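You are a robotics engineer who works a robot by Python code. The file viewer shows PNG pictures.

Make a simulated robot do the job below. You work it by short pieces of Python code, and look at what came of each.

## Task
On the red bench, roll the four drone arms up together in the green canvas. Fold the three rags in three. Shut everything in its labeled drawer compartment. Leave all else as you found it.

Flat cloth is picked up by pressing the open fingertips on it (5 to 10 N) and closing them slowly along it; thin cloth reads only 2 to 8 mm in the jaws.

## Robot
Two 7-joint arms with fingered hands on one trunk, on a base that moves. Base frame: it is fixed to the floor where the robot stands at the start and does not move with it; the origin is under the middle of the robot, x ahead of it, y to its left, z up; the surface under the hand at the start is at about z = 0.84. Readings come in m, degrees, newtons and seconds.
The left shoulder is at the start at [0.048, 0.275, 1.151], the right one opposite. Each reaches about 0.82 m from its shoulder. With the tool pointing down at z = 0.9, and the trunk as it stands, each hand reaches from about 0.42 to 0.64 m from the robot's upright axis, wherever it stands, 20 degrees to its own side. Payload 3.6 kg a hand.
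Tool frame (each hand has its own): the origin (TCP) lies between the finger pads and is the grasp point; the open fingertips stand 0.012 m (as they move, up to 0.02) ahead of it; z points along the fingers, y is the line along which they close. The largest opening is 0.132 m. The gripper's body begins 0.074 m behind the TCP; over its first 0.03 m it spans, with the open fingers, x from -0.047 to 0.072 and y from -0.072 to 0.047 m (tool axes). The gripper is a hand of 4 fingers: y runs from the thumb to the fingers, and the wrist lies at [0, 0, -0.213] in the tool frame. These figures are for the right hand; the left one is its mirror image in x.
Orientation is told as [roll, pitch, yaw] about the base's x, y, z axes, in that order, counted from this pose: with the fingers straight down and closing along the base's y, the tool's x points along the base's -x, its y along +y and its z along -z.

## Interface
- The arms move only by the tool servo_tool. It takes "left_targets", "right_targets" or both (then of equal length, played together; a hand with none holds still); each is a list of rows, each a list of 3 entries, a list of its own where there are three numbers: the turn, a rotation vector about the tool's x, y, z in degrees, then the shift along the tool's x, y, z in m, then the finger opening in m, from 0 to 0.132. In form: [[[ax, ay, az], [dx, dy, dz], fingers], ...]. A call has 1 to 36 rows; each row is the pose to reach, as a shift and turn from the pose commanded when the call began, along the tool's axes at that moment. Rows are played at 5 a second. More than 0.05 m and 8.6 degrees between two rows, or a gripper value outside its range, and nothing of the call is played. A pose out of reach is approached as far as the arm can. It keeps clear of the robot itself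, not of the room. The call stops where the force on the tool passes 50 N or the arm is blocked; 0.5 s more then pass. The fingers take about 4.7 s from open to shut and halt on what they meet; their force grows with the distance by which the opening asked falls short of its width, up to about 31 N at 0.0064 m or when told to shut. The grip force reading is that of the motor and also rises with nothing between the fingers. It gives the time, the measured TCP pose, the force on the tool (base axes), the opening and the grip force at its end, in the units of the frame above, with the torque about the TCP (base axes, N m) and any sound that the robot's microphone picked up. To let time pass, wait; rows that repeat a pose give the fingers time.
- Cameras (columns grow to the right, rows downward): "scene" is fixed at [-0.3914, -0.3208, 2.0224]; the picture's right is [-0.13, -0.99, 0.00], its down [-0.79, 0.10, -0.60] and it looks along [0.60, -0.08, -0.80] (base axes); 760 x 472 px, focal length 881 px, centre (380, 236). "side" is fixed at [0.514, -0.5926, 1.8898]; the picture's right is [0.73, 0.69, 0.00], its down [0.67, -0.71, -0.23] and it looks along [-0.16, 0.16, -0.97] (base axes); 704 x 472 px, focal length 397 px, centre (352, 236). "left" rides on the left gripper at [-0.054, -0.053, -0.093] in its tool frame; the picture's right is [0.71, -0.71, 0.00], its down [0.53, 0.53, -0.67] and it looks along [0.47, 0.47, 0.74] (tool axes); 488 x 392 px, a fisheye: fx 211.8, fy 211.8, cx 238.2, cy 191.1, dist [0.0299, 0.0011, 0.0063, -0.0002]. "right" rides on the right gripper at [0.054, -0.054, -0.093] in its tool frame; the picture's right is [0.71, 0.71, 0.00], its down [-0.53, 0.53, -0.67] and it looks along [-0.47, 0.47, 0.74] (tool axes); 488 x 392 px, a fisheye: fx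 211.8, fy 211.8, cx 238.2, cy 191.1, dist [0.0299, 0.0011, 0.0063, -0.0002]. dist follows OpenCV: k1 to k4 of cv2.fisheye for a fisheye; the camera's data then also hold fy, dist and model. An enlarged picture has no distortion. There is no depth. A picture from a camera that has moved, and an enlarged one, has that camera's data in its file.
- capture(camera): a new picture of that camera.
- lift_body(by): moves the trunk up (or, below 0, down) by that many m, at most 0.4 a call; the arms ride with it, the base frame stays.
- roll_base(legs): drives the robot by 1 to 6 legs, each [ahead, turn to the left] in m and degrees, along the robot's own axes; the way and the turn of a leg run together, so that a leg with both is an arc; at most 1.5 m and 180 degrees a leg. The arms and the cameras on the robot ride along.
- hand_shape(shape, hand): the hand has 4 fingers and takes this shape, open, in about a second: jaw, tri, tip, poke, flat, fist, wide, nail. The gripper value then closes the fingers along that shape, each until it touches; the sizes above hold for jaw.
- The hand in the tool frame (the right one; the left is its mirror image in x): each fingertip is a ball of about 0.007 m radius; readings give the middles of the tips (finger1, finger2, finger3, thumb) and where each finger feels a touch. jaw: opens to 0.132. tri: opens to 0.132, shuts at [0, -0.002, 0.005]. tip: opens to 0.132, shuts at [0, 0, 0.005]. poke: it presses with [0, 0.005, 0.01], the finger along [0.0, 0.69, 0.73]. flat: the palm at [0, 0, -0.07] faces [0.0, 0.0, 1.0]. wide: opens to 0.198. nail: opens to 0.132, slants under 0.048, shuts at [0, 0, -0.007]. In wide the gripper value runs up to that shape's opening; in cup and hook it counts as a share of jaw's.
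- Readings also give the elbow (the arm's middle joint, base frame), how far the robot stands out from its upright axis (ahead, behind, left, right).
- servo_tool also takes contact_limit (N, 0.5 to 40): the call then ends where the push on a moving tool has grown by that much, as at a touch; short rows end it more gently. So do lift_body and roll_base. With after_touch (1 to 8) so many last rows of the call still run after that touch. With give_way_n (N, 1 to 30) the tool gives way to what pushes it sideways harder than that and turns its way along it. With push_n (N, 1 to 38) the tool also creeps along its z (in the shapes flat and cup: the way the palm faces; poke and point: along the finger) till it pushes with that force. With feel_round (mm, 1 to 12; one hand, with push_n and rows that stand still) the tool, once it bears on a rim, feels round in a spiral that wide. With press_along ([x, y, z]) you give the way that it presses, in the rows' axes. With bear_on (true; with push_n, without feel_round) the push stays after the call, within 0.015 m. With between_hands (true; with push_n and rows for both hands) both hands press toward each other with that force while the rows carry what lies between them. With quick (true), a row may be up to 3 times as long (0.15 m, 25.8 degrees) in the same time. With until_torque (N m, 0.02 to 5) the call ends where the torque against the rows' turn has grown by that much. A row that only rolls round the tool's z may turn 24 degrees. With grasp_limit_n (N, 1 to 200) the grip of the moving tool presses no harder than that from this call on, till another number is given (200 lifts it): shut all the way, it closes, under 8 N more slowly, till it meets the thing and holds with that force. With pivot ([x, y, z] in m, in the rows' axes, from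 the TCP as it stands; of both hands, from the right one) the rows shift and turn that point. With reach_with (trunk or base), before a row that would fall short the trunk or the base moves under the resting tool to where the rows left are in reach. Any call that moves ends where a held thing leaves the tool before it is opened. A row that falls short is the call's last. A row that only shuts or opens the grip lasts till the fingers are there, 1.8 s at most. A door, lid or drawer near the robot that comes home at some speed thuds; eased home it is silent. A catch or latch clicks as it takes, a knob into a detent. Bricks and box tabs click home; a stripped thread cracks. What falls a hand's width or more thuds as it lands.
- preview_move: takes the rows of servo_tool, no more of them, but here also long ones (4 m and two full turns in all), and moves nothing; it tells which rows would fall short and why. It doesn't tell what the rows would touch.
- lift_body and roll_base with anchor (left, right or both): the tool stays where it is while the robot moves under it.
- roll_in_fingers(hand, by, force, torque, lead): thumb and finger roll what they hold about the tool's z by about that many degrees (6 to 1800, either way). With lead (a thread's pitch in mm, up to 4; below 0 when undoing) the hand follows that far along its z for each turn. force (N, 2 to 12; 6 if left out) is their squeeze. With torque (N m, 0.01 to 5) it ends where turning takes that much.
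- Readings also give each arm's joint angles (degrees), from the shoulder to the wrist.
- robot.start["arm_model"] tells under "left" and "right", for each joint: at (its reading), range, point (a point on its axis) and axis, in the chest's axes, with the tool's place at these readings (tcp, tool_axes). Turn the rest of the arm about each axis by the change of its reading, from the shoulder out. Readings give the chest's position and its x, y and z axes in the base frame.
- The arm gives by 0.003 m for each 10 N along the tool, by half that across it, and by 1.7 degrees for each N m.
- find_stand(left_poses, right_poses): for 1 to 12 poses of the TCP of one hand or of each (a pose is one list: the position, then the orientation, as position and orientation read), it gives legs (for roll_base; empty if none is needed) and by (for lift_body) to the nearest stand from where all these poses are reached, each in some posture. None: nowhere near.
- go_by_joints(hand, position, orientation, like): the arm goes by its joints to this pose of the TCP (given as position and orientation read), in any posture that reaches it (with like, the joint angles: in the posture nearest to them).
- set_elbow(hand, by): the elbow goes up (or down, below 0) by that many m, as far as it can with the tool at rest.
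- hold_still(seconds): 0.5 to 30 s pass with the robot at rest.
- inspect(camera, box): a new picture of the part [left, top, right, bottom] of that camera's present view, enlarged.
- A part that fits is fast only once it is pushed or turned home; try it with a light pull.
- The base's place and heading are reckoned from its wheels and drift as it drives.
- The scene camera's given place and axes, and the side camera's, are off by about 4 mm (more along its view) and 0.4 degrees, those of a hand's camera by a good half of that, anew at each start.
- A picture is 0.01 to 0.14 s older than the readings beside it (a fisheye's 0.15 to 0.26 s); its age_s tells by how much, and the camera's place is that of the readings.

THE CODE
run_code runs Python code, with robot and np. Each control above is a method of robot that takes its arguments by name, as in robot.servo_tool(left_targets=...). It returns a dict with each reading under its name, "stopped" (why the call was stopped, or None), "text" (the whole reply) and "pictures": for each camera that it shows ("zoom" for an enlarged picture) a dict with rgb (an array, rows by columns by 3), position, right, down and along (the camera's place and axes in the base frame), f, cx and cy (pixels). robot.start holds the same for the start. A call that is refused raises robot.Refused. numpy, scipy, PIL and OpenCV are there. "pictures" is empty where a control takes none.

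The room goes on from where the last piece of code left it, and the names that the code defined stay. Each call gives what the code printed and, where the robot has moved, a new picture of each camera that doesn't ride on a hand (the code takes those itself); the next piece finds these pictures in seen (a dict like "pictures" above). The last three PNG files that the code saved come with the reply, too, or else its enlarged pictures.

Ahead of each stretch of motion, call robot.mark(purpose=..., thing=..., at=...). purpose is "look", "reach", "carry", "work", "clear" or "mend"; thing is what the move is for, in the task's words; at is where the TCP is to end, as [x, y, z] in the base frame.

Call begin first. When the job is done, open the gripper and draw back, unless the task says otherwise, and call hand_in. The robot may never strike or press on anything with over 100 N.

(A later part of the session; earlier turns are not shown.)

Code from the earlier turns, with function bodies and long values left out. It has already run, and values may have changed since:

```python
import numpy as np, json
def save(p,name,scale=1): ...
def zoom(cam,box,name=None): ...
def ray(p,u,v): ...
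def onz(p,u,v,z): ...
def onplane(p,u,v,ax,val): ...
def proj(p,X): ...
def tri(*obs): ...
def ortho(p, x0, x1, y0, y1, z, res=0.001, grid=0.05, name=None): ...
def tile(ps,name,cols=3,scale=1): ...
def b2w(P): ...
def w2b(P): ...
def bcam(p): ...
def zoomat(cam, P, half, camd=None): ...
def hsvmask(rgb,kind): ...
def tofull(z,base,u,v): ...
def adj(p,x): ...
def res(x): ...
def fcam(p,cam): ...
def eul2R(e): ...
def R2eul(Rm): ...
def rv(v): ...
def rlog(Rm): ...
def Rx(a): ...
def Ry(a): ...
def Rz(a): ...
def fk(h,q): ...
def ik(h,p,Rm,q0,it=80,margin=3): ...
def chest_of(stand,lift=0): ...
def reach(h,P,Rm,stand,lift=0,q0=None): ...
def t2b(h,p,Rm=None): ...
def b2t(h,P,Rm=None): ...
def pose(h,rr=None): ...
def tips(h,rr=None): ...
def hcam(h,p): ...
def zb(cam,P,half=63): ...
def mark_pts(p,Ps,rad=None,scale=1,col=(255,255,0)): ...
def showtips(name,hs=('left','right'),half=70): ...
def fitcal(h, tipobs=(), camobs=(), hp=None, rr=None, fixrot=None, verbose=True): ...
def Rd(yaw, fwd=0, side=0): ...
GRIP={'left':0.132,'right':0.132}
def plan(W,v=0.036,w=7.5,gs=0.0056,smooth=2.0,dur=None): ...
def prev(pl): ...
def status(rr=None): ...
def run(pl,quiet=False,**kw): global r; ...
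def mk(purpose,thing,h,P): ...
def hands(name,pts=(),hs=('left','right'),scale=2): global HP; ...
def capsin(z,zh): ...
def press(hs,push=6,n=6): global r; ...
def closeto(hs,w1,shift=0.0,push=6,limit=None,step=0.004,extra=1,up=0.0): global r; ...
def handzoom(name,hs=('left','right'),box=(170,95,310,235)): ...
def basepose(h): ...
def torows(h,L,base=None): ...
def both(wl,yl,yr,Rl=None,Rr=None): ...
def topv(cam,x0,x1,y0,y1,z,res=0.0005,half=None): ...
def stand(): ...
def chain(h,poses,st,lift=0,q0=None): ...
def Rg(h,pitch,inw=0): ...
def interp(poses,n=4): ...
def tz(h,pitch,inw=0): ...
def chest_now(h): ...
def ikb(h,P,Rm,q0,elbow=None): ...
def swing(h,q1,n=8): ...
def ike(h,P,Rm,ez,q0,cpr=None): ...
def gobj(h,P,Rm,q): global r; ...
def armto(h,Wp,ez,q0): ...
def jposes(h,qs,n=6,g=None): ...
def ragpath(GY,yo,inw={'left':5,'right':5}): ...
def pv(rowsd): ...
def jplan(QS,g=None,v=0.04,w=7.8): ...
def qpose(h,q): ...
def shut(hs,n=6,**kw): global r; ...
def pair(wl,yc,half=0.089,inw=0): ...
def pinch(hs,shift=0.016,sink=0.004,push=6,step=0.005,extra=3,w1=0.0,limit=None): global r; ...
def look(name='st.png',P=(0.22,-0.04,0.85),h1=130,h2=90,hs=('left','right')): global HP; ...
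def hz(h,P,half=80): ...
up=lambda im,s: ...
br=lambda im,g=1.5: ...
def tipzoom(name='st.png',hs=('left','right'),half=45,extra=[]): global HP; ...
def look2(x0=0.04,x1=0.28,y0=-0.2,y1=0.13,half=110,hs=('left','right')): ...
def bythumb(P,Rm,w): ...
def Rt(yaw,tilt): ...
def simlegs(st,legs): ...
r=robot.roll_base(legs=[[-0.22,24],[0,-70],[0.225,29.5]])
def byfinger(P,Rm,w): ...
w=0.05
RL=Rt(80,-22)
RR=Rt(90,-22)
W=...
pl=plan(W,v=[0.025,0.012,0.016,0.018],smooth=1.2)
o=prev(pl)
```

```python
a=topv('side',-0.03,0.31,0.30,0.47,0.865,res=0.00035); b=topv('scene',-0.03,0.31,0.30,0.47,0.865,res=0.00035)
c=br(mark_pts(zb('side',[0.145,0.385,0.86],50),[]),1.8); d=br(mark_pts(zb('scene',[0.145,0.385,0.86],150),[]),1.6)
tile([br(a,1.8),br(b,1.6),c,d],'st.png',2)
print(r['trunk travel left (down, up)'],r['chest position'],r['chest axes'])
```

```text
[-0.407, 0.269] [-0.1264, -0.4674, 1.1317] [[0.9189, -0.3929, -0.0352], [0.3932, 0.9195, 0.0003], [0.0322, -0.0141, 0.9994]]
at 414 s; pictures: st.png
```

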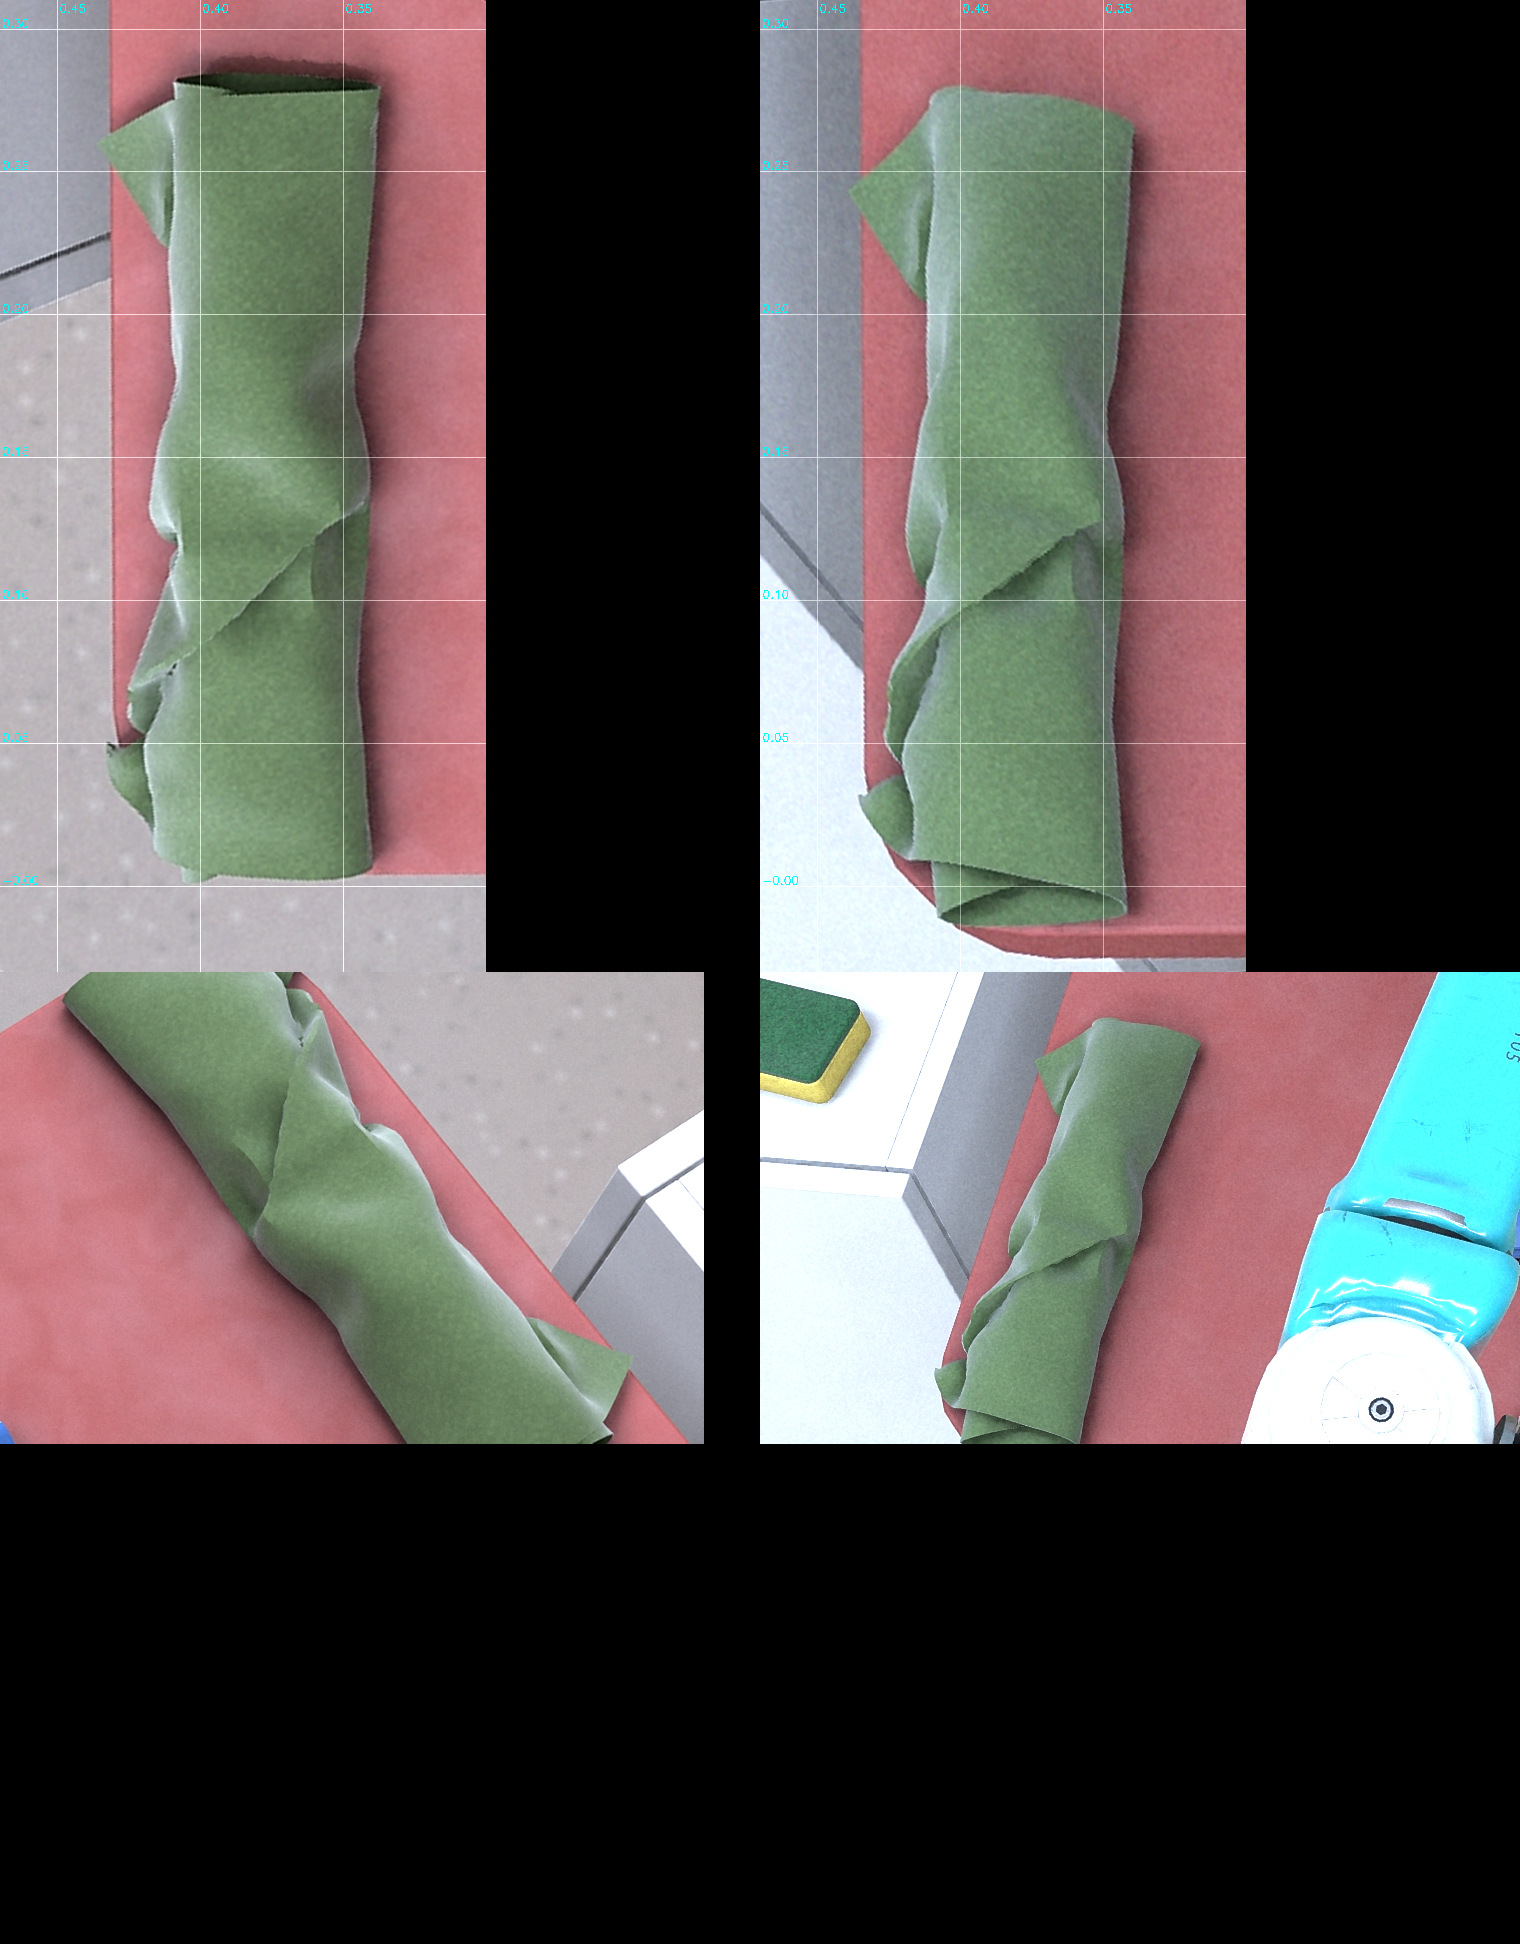

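```python
W={'left':[([0.15,-0.10,0.95],Rd(75,-8),0.08),([0.19,0.12,0.96],Rd(60),0.11),([0.15,0.35,0.945],Rd(46),0.132),([0.144,0.380,0.915],Rd(45),0.132)],
   'right':[([0.09,-0.39,0.93],Rd(85,-12),0.06),([0.10,-0.37,0.95],Rd(75,0),0.06),([0.11,-0.35,0.96],Rd(60,8),0.06),([0.11,-0.34,0.96],Rd(55,10),0.06)]}
pl=plan(W,v=0.042); o=prev(pl)
if 'every row is in reach' in o['text']:
    mk('reach','canvas roll with the drone arms','left',[0.144,0.381,0.861])
    for h in ('left','right'):
        r=robot.hand_shape(shape='jaw',hand=h); GRIP[h]=0.132
    W['left']=[(P,R_,0.132) for P,R_,g in W['left']]; W['right']=[(P,R_,g) for (P,R_,_),g in zip(W['right'],(0.12,0.095,0.07,0.065))]
    pl=plan(W,v=0.042); run(pl); showtips('st.png',('left',),90)
```

```text
20 rows: left hand would fall short: row 16, 17, 18, 19, 20 (row 16: joint 7 at its end (1 is at the shoulder); short by 0.032 m and 2.0 degrees; another posture of the arm reaches the last pose; with reach_with the robot looks for a place from which the rows are in reach)
left fingertips at the last pose, as now bent (base frame): [[0.415, 0.009, 0.923], [0.316, -0.014, 0.908], [0.25, -0.091, 0.922], [0.349, -0.069, 0.908]]
right fingertips at the last pose, as now bent (base frame): [[0.056, -0.8, 0.954], [0.109, -0.712, 0.944], [0.198, -0.671, 0.971], [0.151, -0.759, 0.953]]
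at 414 s; pictures: scene, side
```

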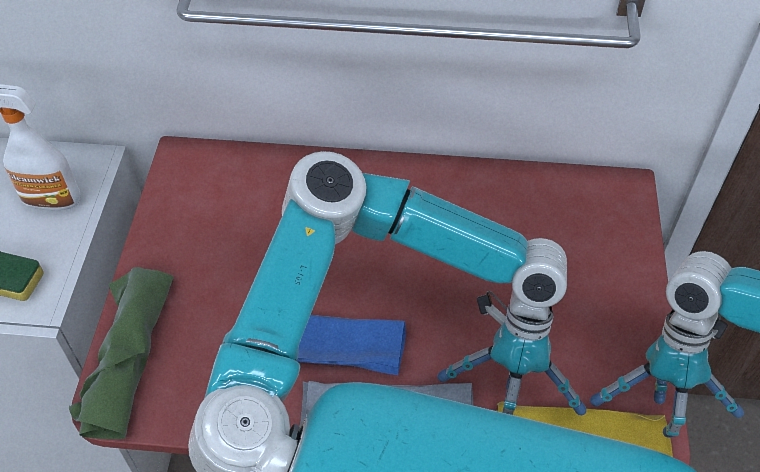

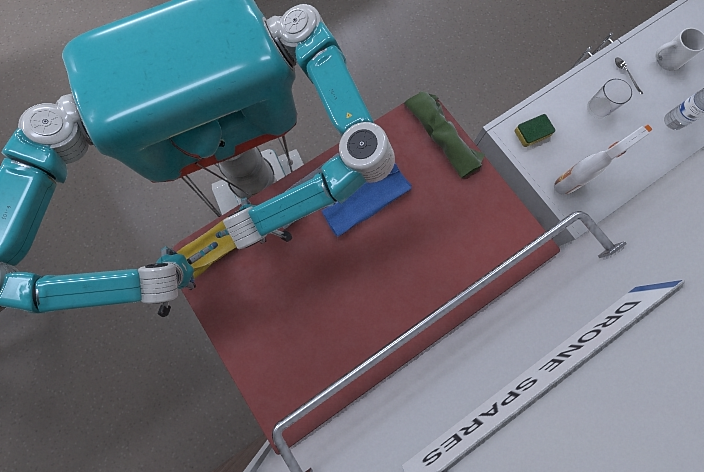

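```python
W={'left':[([0.15,-0.10,0.95],Rd(108,-8),0.132),([0.19,0.12,0.96],Rd(160),0.132),([0.15,0.35,0.945],Rd(213),0.132),([0.144,0.380,0.915],Rd(225),0.132)],
   'right':[([0.09,-0.39,0.93],Rd(85,-12),0.12),([0.10,-0.37,0.95],Rd(85,0),0.095),([0.11,-0.35,0.96],Rd(80,8),0.07),([0.11,-0.34,0.96],Rd(80,10),0.065)]}
GRIP0=dict(GRIP); GRIP['left']=GRIP['right']=0.132
pl=plan(W,v=0.042,w=8); o=prev(pl)
if 'every row is in reach' in o['text']:
    mk('reach','canvas roll with the drone arms','left',[0.144,0.381,0.861])
    for h in ('left','right'):
        r=robot.hand_shape(shape='jaw',hand=h)
    run(pl); showtips('st.png',('left',),90)
else: GRIP.update(GRIP0)
```

```text
21 rows: every row is in reach
left fingertips at the last pose, as now bent (base frame): [[0.249, -0.092, 0.923], [0.349, -0.069, 0.908], [0.414, 0.009, 0.922], [0.316, -0.014, 0.908]]
right fingertips at the last pose, as now bent (base frame): [[0.089, -0.824, 0.961], [0.101, -0.723, 0.943], [0.165, -0.647, 0.964], [0.159, -0.748, 0.954]]
t 420.9 stopped None {"left joints allow a turn about the tool's z of": [140.0, -200.0], "right joints allow a turn about the tool's z of": [250.0, -90.0]}
  left [0.1457 0.3806 0.9122] [-1.000e-01 -4.000e-01 -1.352e+02] F [0.  0.  0.4] w 0.1317 gf 0.1 q [95, 123, -114, 116, 98, -69, -29] el [-0.12  0.43  1.23] {"left joints allow a turn about the tool's z of": [140.0, -200.0]}
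  right [ 0.1097 -0.34    0.9597] [-9.9 -1.3 80.2] F [-0.2  0.1  0.2] w 0.0648 gf 0.0 q [96, 57, -83, 134, 87, -78, -82] el [ 0.02 -0.62  1.23] {"right joints allow a turn about the tool's z of": [250.0, -90.0]}
  ! left off target by 0.0033
at 421 s; pictures: scene, side, st.png
```

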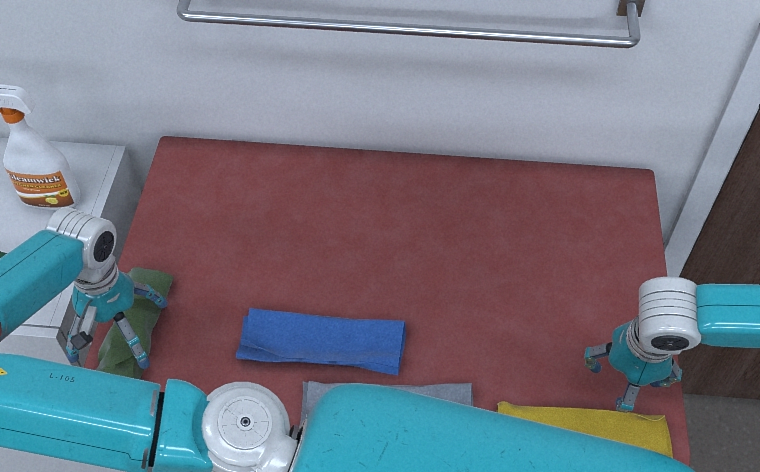

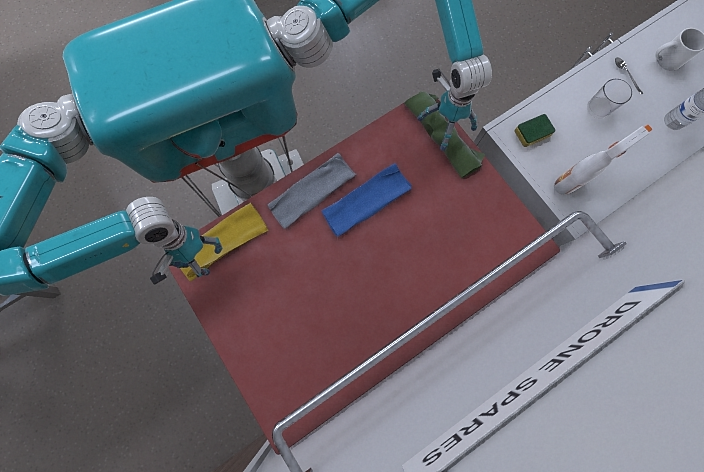

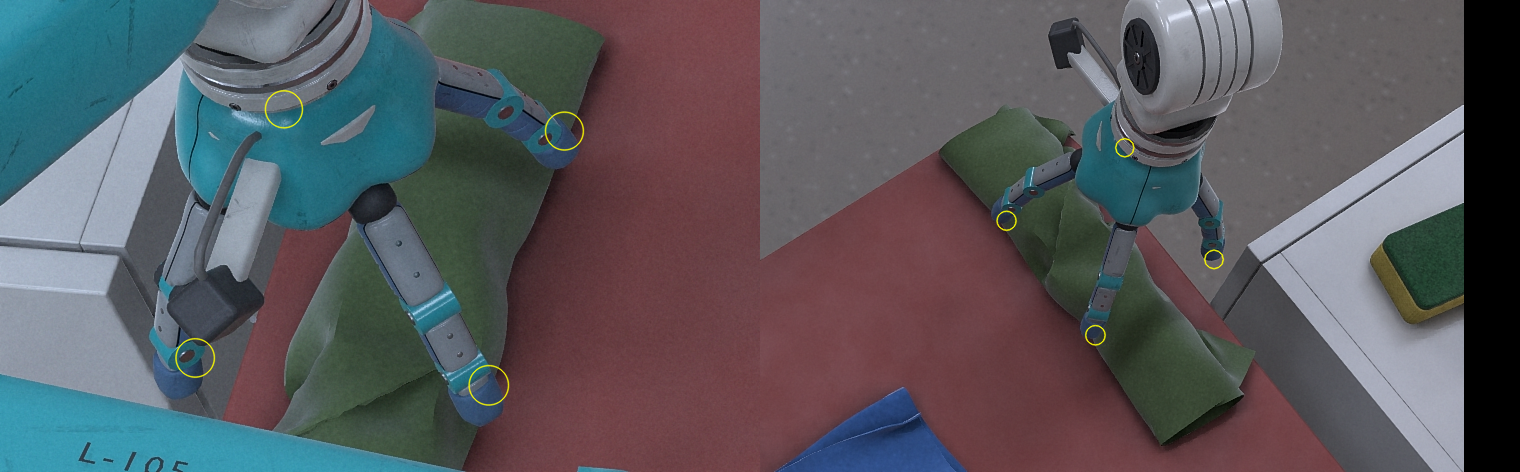

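```python
A=zb('scene',pose('left')[0],90); Bz=zb('side',pose('left')[0],90)
T=tips('left'); print(T.round(4))
p1=tri((A,479,407),(Bz,243,214)); p2=tri((A,555,150),(Bz,333,328)); print(p1,p2)
```

```text
[[0.0939 0.3293 0.9076]
 [0.1976 0.329  0.9074]
 [0.1975 0.4319 0.9063]
 [0.0945 0.432  0.9076]]
(array([0.0870913 , 0.33173239, 0.9042785 ]), [5.4280571436167755e-05, 5.4280571436013676e-05]) (array([0.1914722 , 0.33197228, 0.90411869]), [0.0003455737946536837, 0.0003455737946539067])
at 421 s; pictures: 687_zoom.png, 688_zoom.png
```

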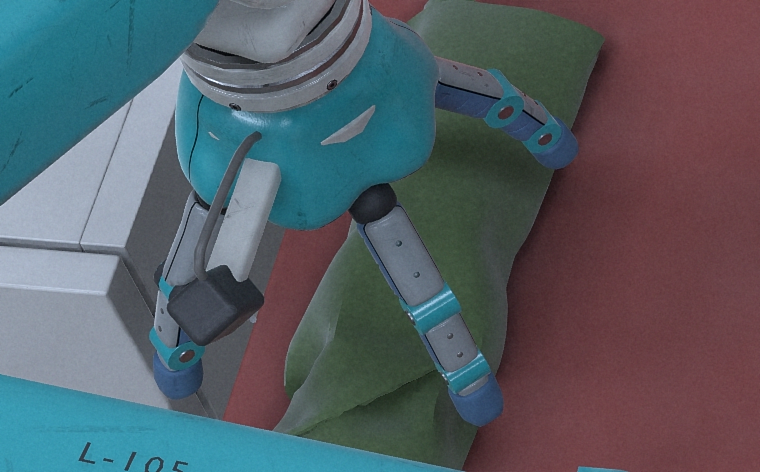

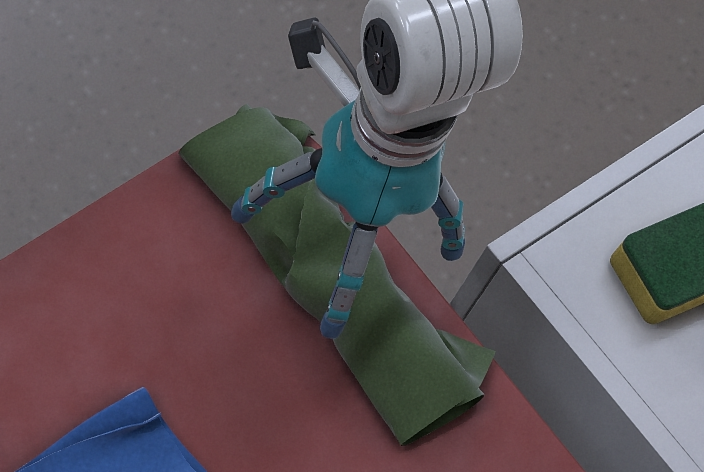

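```python
Pg=[0.151,0.378,0.8635]
pl=plan({'left':[([0.151,0.378,0.885],Rd(225),0.132),(Pg,Rd(225),0.126)]},v=[0.016,0.01],smooth=1.2); run(pl,quiet=True)
pl=plan({'left':[(Pg,Rd(225),0.045)]},smooth=0.5); pl['left']+=[pl['left'][-1]]*2
run(pl,grasp_limit_n=10); print(r['left_fingertips'])
tipzoom(hs=('left',),half=190,extra=[br(mark_pts(zb('side',[0.145,0.385,0.86],60),[]),1.6),br(mark_pts(zb('scene',[0.145,0.385,0.86],120),[]),1.5)])
```

```text
t 428.6 stopped None {"left joints allow a turn about the tool's z of": [140.0, -190.0]}
  left [0.1514 0.3781 0.8665] [  -0.2    0.8 -134.9] F [-0.6  1.1  6.6] w 0.0596 gf 9.9 q [90, 118, -119, 115, 94, -58, -26] el [-0.09  0.43  1.23] {'left_mean force': [-0.25, 1.18, 6.79], 'left_touch': [[-0.0315, -0.0024, 0.0047], [0.0032, 0.0327, 0.0044], [0.0363, 0.003, 0.0117], [-0.003, -0.0388, 0.0111]], "left joints allow a turn about the tool's z of": [140.0, -190.0]}
  right [ 0.1096 -0.3401  0.9597] [-9.9 -1.4 80.2] F [-0.1 -0.   0.1] w 0.0648 gf 0.1 q [96, 57, -83, 134, 87, -78, -82] el [ 0.02 -0.62  1.23] {'right_mean force': [-0.17, 0.17, 0.14]}
  ! left off target by 0.0031
[[-0.0359, 0.0004, 0.0053], [0.0009, 0.0366, 0.0048], [0.0375, -0.001, 0.0052], [0.0005, -0.0365, 0.005]]
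at 431 s; pictures: scene, side, st.png
```

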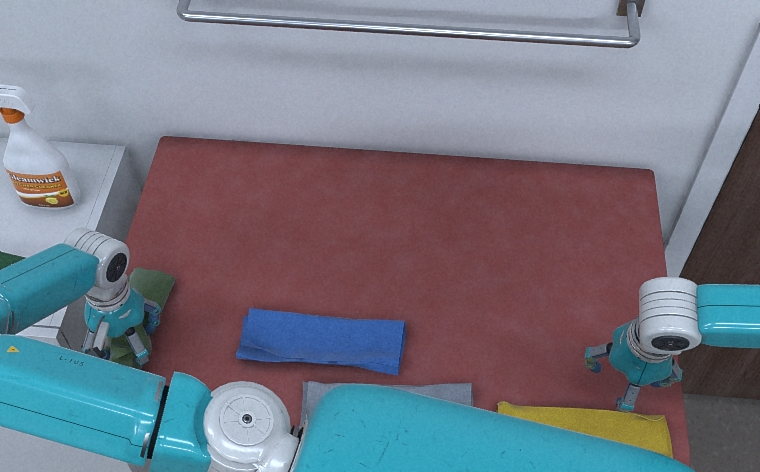

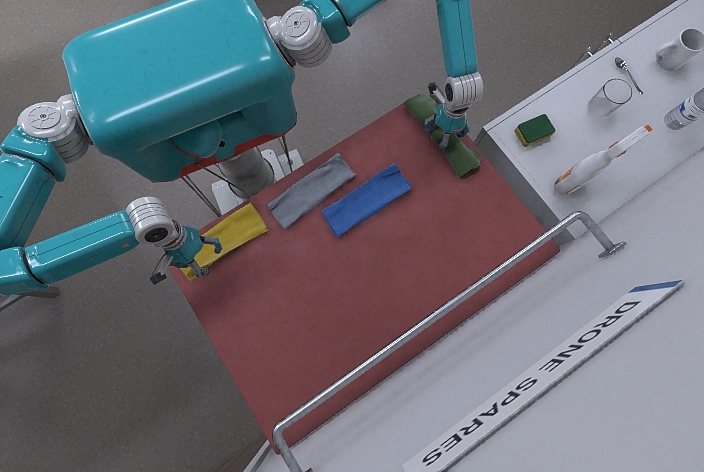

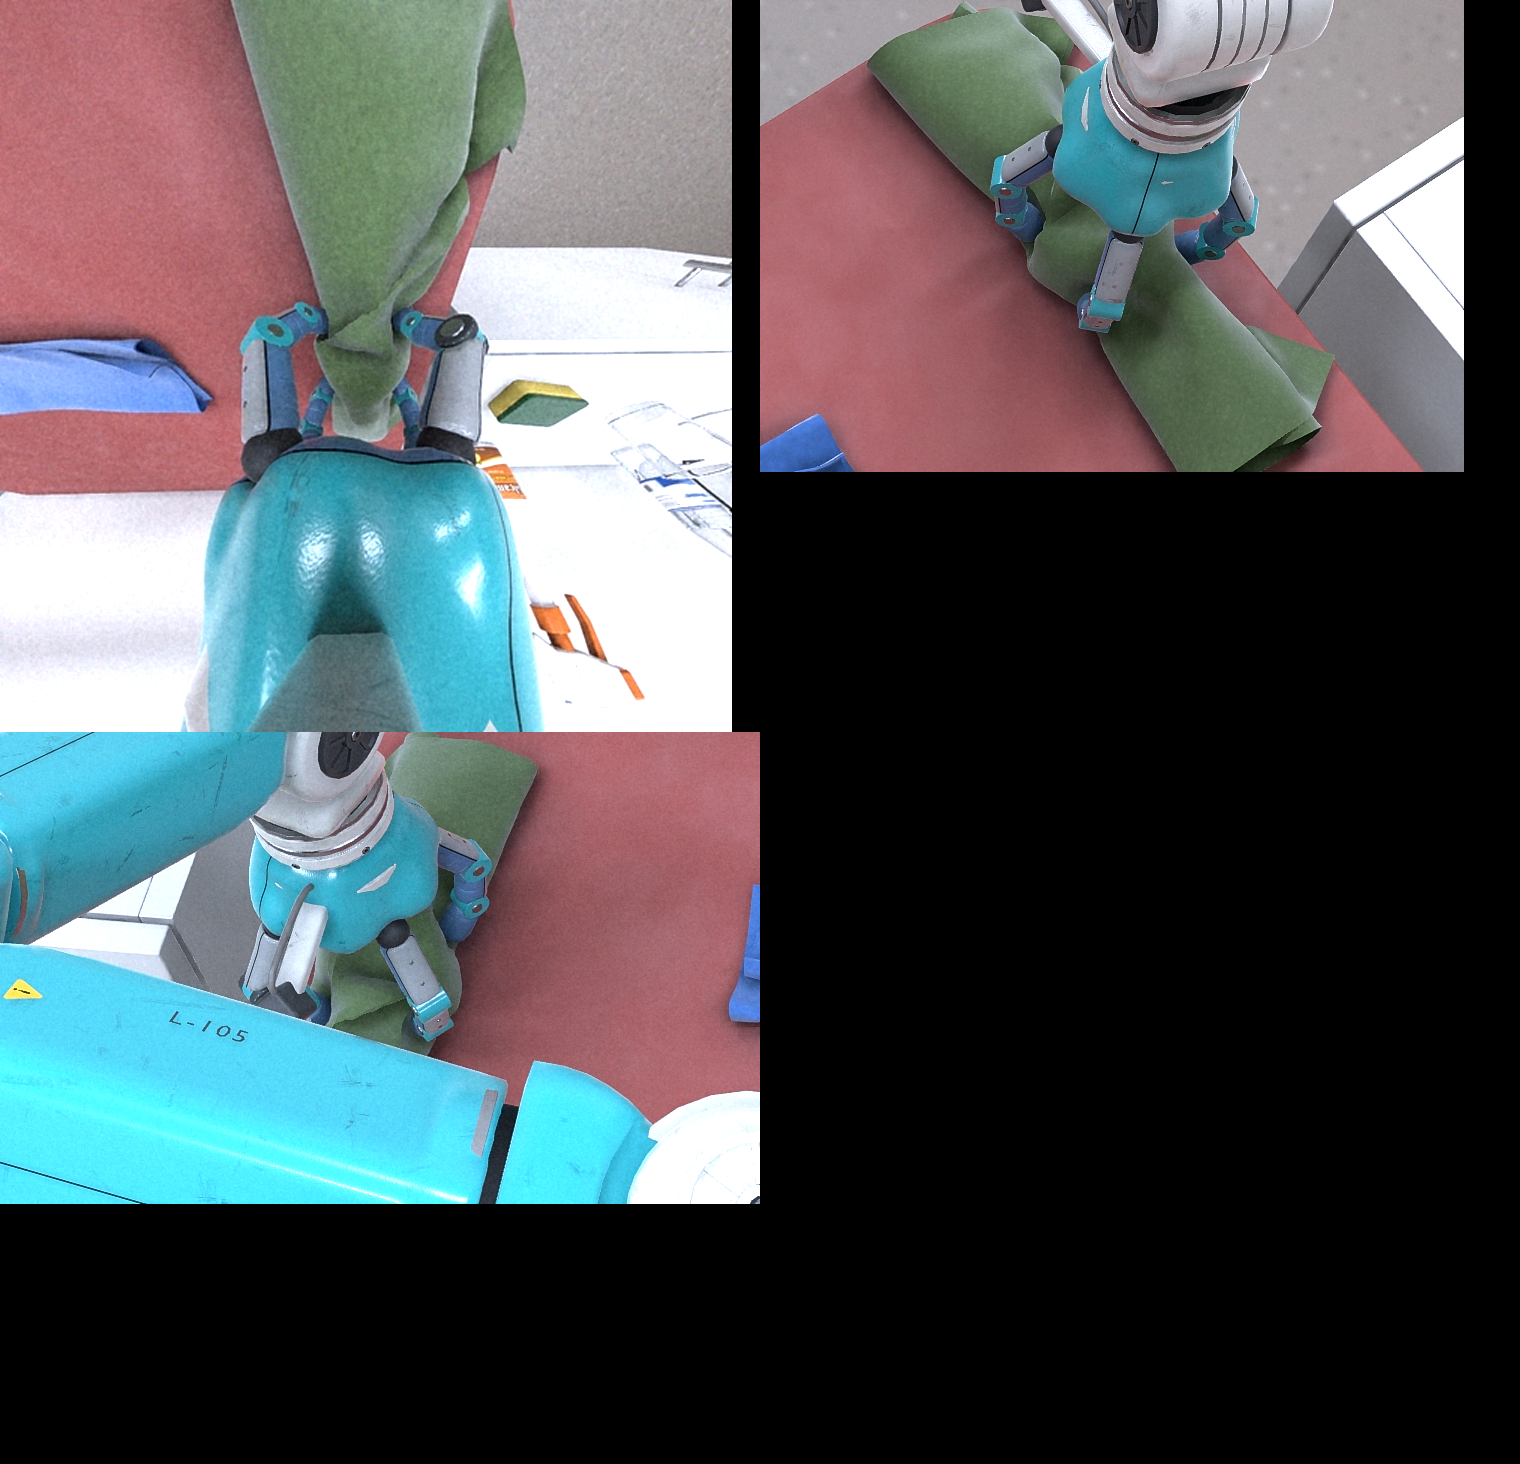

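```python
mk('carry','canvas roll with the drone arms','left',[-0.15,0.10,0.73])
pl=plan({'left':[([0.151,0.378,0.88],Rd(225)),([0.151,0.372,0.915],Rd(225))]},v=[0.006,0.012],smooth=1.5); run(pl); print(r['left_fingertips'])
tipzoom(hs=('left',),half=190,extra=[br(mark_pts(zb('side',[0.145,0.385,0.9],60),[]),1.6),br(mark_pts(zb('scene',[0.145,0.385,0.9],120),[]),1.5)])
```

```text
t 432.2 stopped None {"left joints allow a turn about the tool's z of": [140.0, -200.0]}
  left [0.1506 0.3717 0.914 ] [   0.3   -0.5 -134.9] F [ 0.  -0.2 -1.4] w 0.0596 gf 9.7 q [93, 122, -112, 117, 99, -68, -28] el [-0.12  0.43  1.23] {'left_touch': [[-0.0321, -0.0024, 0.0043], [0.0025, 0.0329, 0.0044], [0.0361, 0.0028, 0.0112], [-0.0033, -0.0378, 0.0118]], "left joints allow a turn about the tool's z of": [140.0, -200.0]}
  right [ 0.1099 -0.3398  0.9598] [-9.8 -1.3 80.2] F [-0.3  0.3 -0.1] w 0.0648 gf 0.1 q [96, 57, -83, 134, 87, -78, -82] el [ 0.02 -0.62  1.23] {}
[[-0.0359, 0.0004, 0.0053], [0.0009, 0.0366, 0.0048], [0.0375, -0.001, 0.0052], [0.0005, -0.0365, 0.005]]
at 434 s; pictures: scene, side, st.png
```

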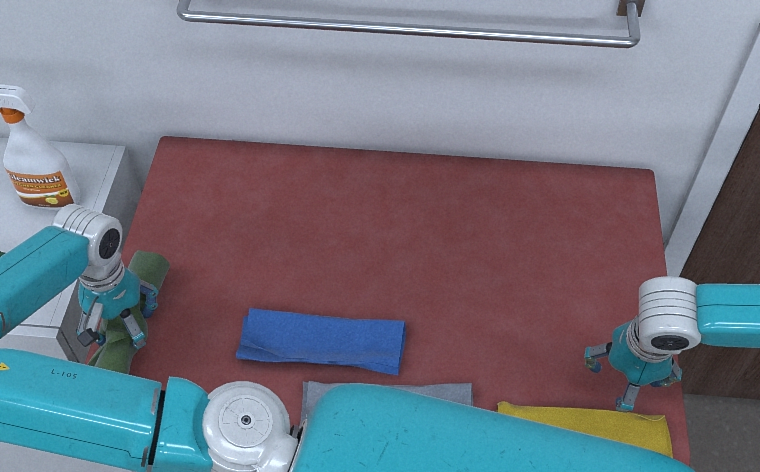

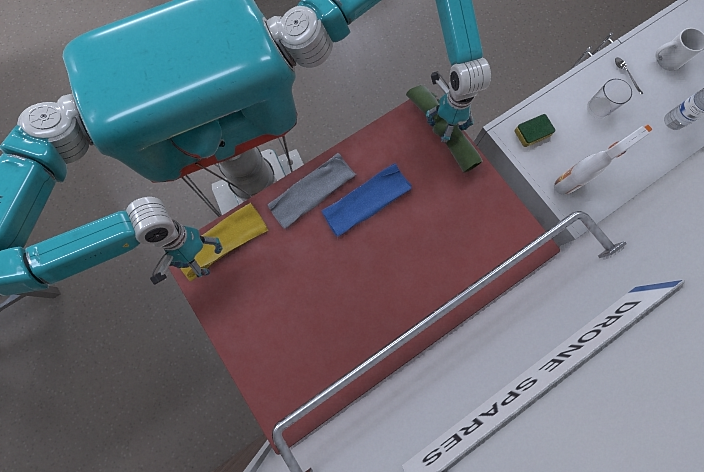

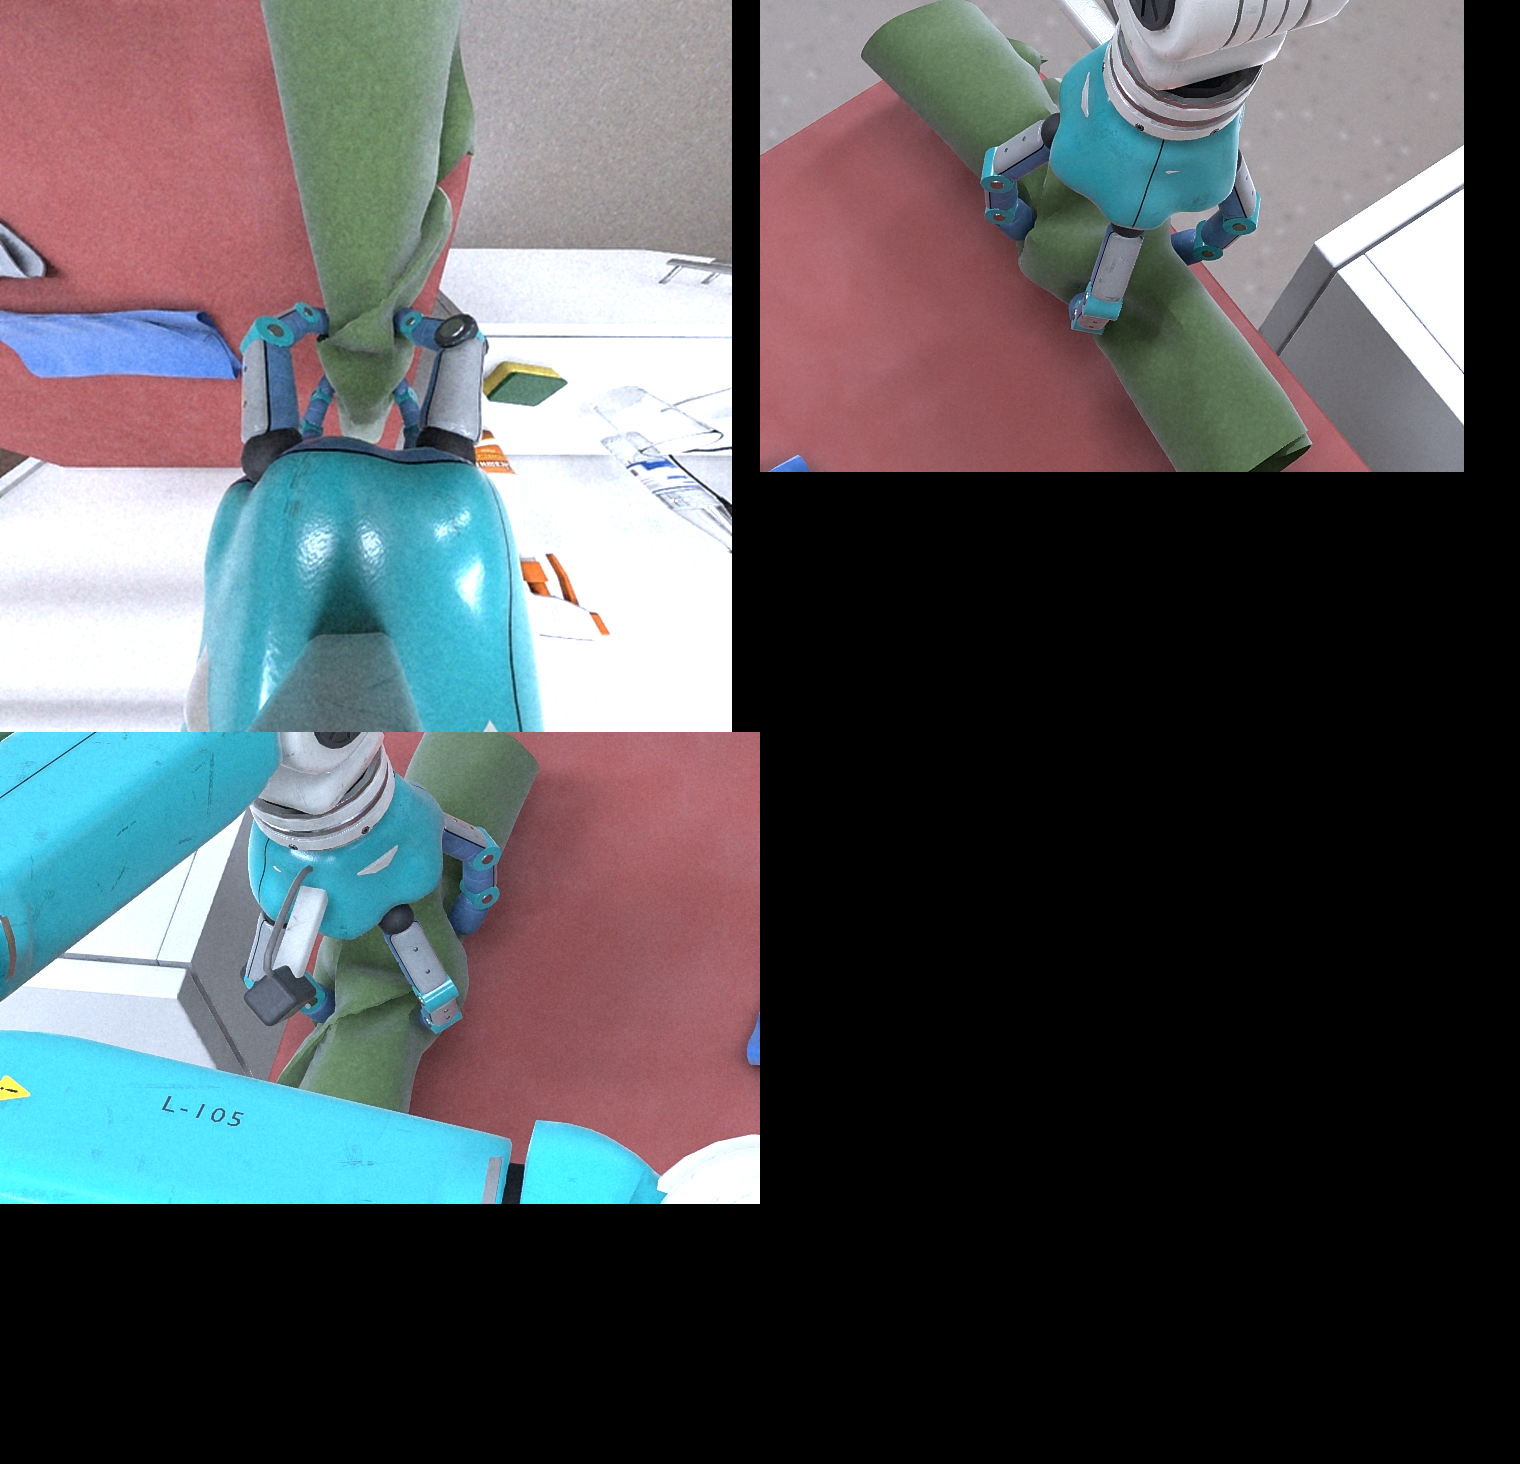

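```python
rollref=robot.capture(camera='left')['pictures']['left']['rgb'].copy()
def xfer(P,Rm,stf):
    sn=stand(); Rr=Rz(sn[2]-stf[2]); Q=Rr@(np.array(P,float)-[stf[0],stf[1],0])+[sn[0],sn[1],0]; return Q,Rr@Rm
def pvs(W,stf):
    pv({h:[xfer(P,Rm,stf) for P,Rm in L] for h,L in W.items()})
def Rh(yaw,pitch,az=0): return Rz(az)@Rd(yaw,pitch)
for stf in [(-0.54,-0.04,0),(-0.54,0.03,0),(-0.58,-0.04,0)]:
  for yaw in (45,135):
    for pe,az in ((20,0),(35,25),(55,30)):
        L=[([-0.12,-0.15,0.92],Rh(yaw,30)),([-0.09,-0.02,0.78],Rh(yaw,60,az/2)),([-0.02,-0.02,0.735],Rh(yaw,60,az/2)),([-0.12,-0.02,0.735],Rh(yaw,60,az/2)),([-0.2,-0.02,0.735],Rh(yaw,(60+pe)/2,az)),([-0.26,-0.02,0.735],Rh(yaw,pe,az)),([-0.32,-0.02,0.735],Rh(yaw,pe,az))]
        print(stf,yaw,pe,az,end=''); pvs({'right':L},stf)
```

```text
(-0.54, -0.04, 0) 45 20 0    every row is in reach
(-0.54, -0.04, 0) 45 35 25    every row is in reach
(-0.54, -0.04, 0) 45 55 30    every row is in reach
(-0.54, -0.04, 0) 135 20 0    every row is in reach
(-0.54, -0.04, 0) 135 35 25    every row is in reach
(-0.54, -0.04, 0) 135 55 30    every row is in reach
(-0.54, 0.03, 0) 45 20 0    every row is in reach
(-0.54, 0.03, 0) 45 35 25    every row is in reach
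(-0.54, 0.03, 0) 45 55 30    every row is in reach
(-0.54, 0.03, 0) 135 20 0    every row is in reach
(-0.54, 0.03, 0) 135 35 25    every row is in reach
(-0.54, 0.03, 0) 135 55 30    every row is in reach
(-0.58, -0.04, 0) 45 20 0    every row is in reach
(-0.58, -0.04, 0) 45 35 25    every row is in reach
(-0.58, -0.04, 0) 45 55 30    every row is in reach
(-0.58, -0.04, 0) 135 20 0    every row is in reach
(-0.58, -0.04, 0) 135 35 25    every row is in reach
(-0.58, -0.04, 0) 135 55 30    every row is in reach
at 434 s; pictures: scene, side
```

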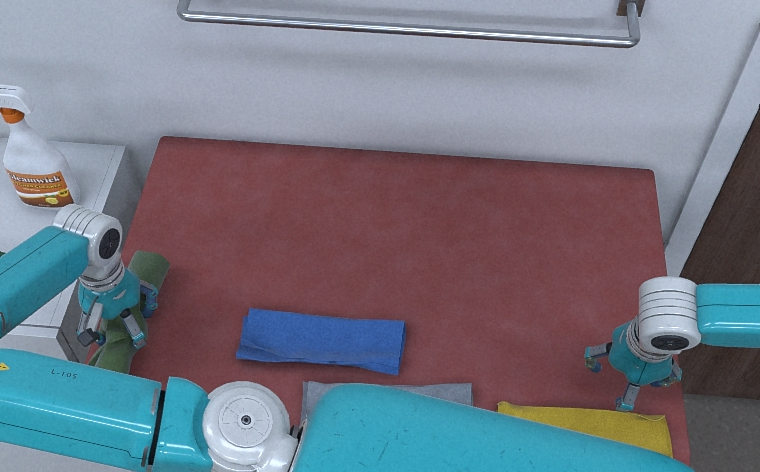

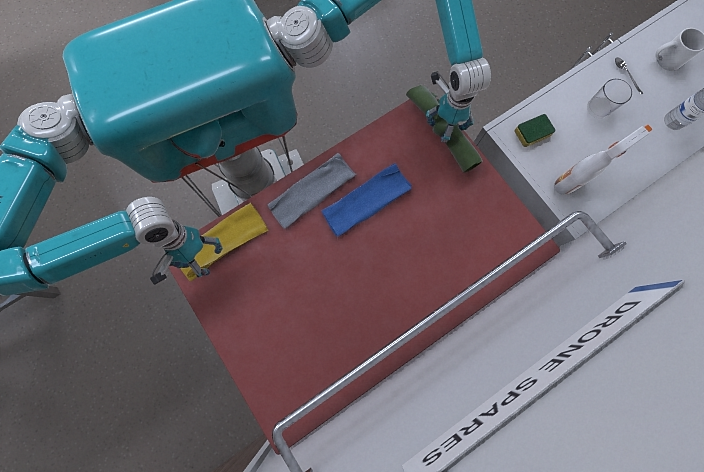

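```python
stf=(0,0,0)
for y in (0.0,-0.12,-0.2):
    for x in (0.2,0.16,0.12,0.08):
        print('down',x,y,end=''); pvs({'right':[([0.3,-0.15,0.9],Rd(45)),([0.3,y,0.735],Rd(45)),([x,y,0.735],Rd(45))]},stf)
sn=stand()
def rob(x,y,z): return Rz(sn[2])@np.array([x,y,z])+[sn[0],sn[1],0]
Bz=zb('side',rob(0.1,0,0.8),90); HP={'right':robot.capture(camera='right')['pictures']['right']}
G=[rob(0.13,y,z) for y in (-0.13,0,0.13) for z in (0.5,0.75,1.0)]
tile([br(mark_pts(Bz,G,scale=1.5),1.3),br(mark_pts(hcam('right',HP['right']),G,scale=2),1.3)],'st.png',2)
```

```text
down 0.2 0.0    every row is in reach
down 0.16 0.0    every row is in reach
down 0.12 0.0    right hand would fall short: row 3 (row 3: the arm would meet the robot's body; short by 0.031 m and 0.0 degrees; the last pose is in reach with the trunk moved by 0.05 m; with reach_with the robot looks for a place from which the rows are in reach)
down 0.08 0.0    right hand would fall short: row 3 (row 3: the arm would meet the robot's body; short by 0.072 m and 0.0 degrees; no clear posture reaches the last pose from here; it does with the base -0.1 m ahead and 0.0 to the left; with reach_with the robot looks for a place from which the rows are in reach)
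down 0.2 -0.12    every row is in reach
down 0.16 -0.12    every row is in reach
down 0.12 -0.12    right hand would fall short: row 3 (row 3: the arm would meet the robot's body; short by 0.031 m and 0.0 degrees; the last pose is in reach with the trunk moved by 0.05 m; with reach_with the robot looks for a place from which the rows are in reach)
down 0.08 -0.12    right hand would fall short: row 3 (row 3: the arm would meet the robot's body; short by 0.07 m and 0.0 degrees; the last pose is in reach with the trunk moved by 0.05 m; with reach_with the robot looks for a place from which the rows are in reach)
down 0.2 -0.2    every row is in reach
down 0.16 -0.2    every row is in reach
down 0.12 -0.2    right hand would fall short: row 3 (row 3: joint 4 at its end (1 is at the shoulder); short by 0.041 m and 0.0 degrees; the last pose is in reach with the trunk moved by 0.05 m; with reach_with the robot looks for a place from which the rows are in reach)
down 0.08 -0.2    right hand would fall short: row 3 (row 3: the arm would meet the robot's body; short by 0.073 m and 0.0 degrees; the last pose is in reach with the trunk moved by 0.05 m; with reach_with the robot looks for a place from which the rows are in reach)
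at 434 s; pictures: scene, side
```

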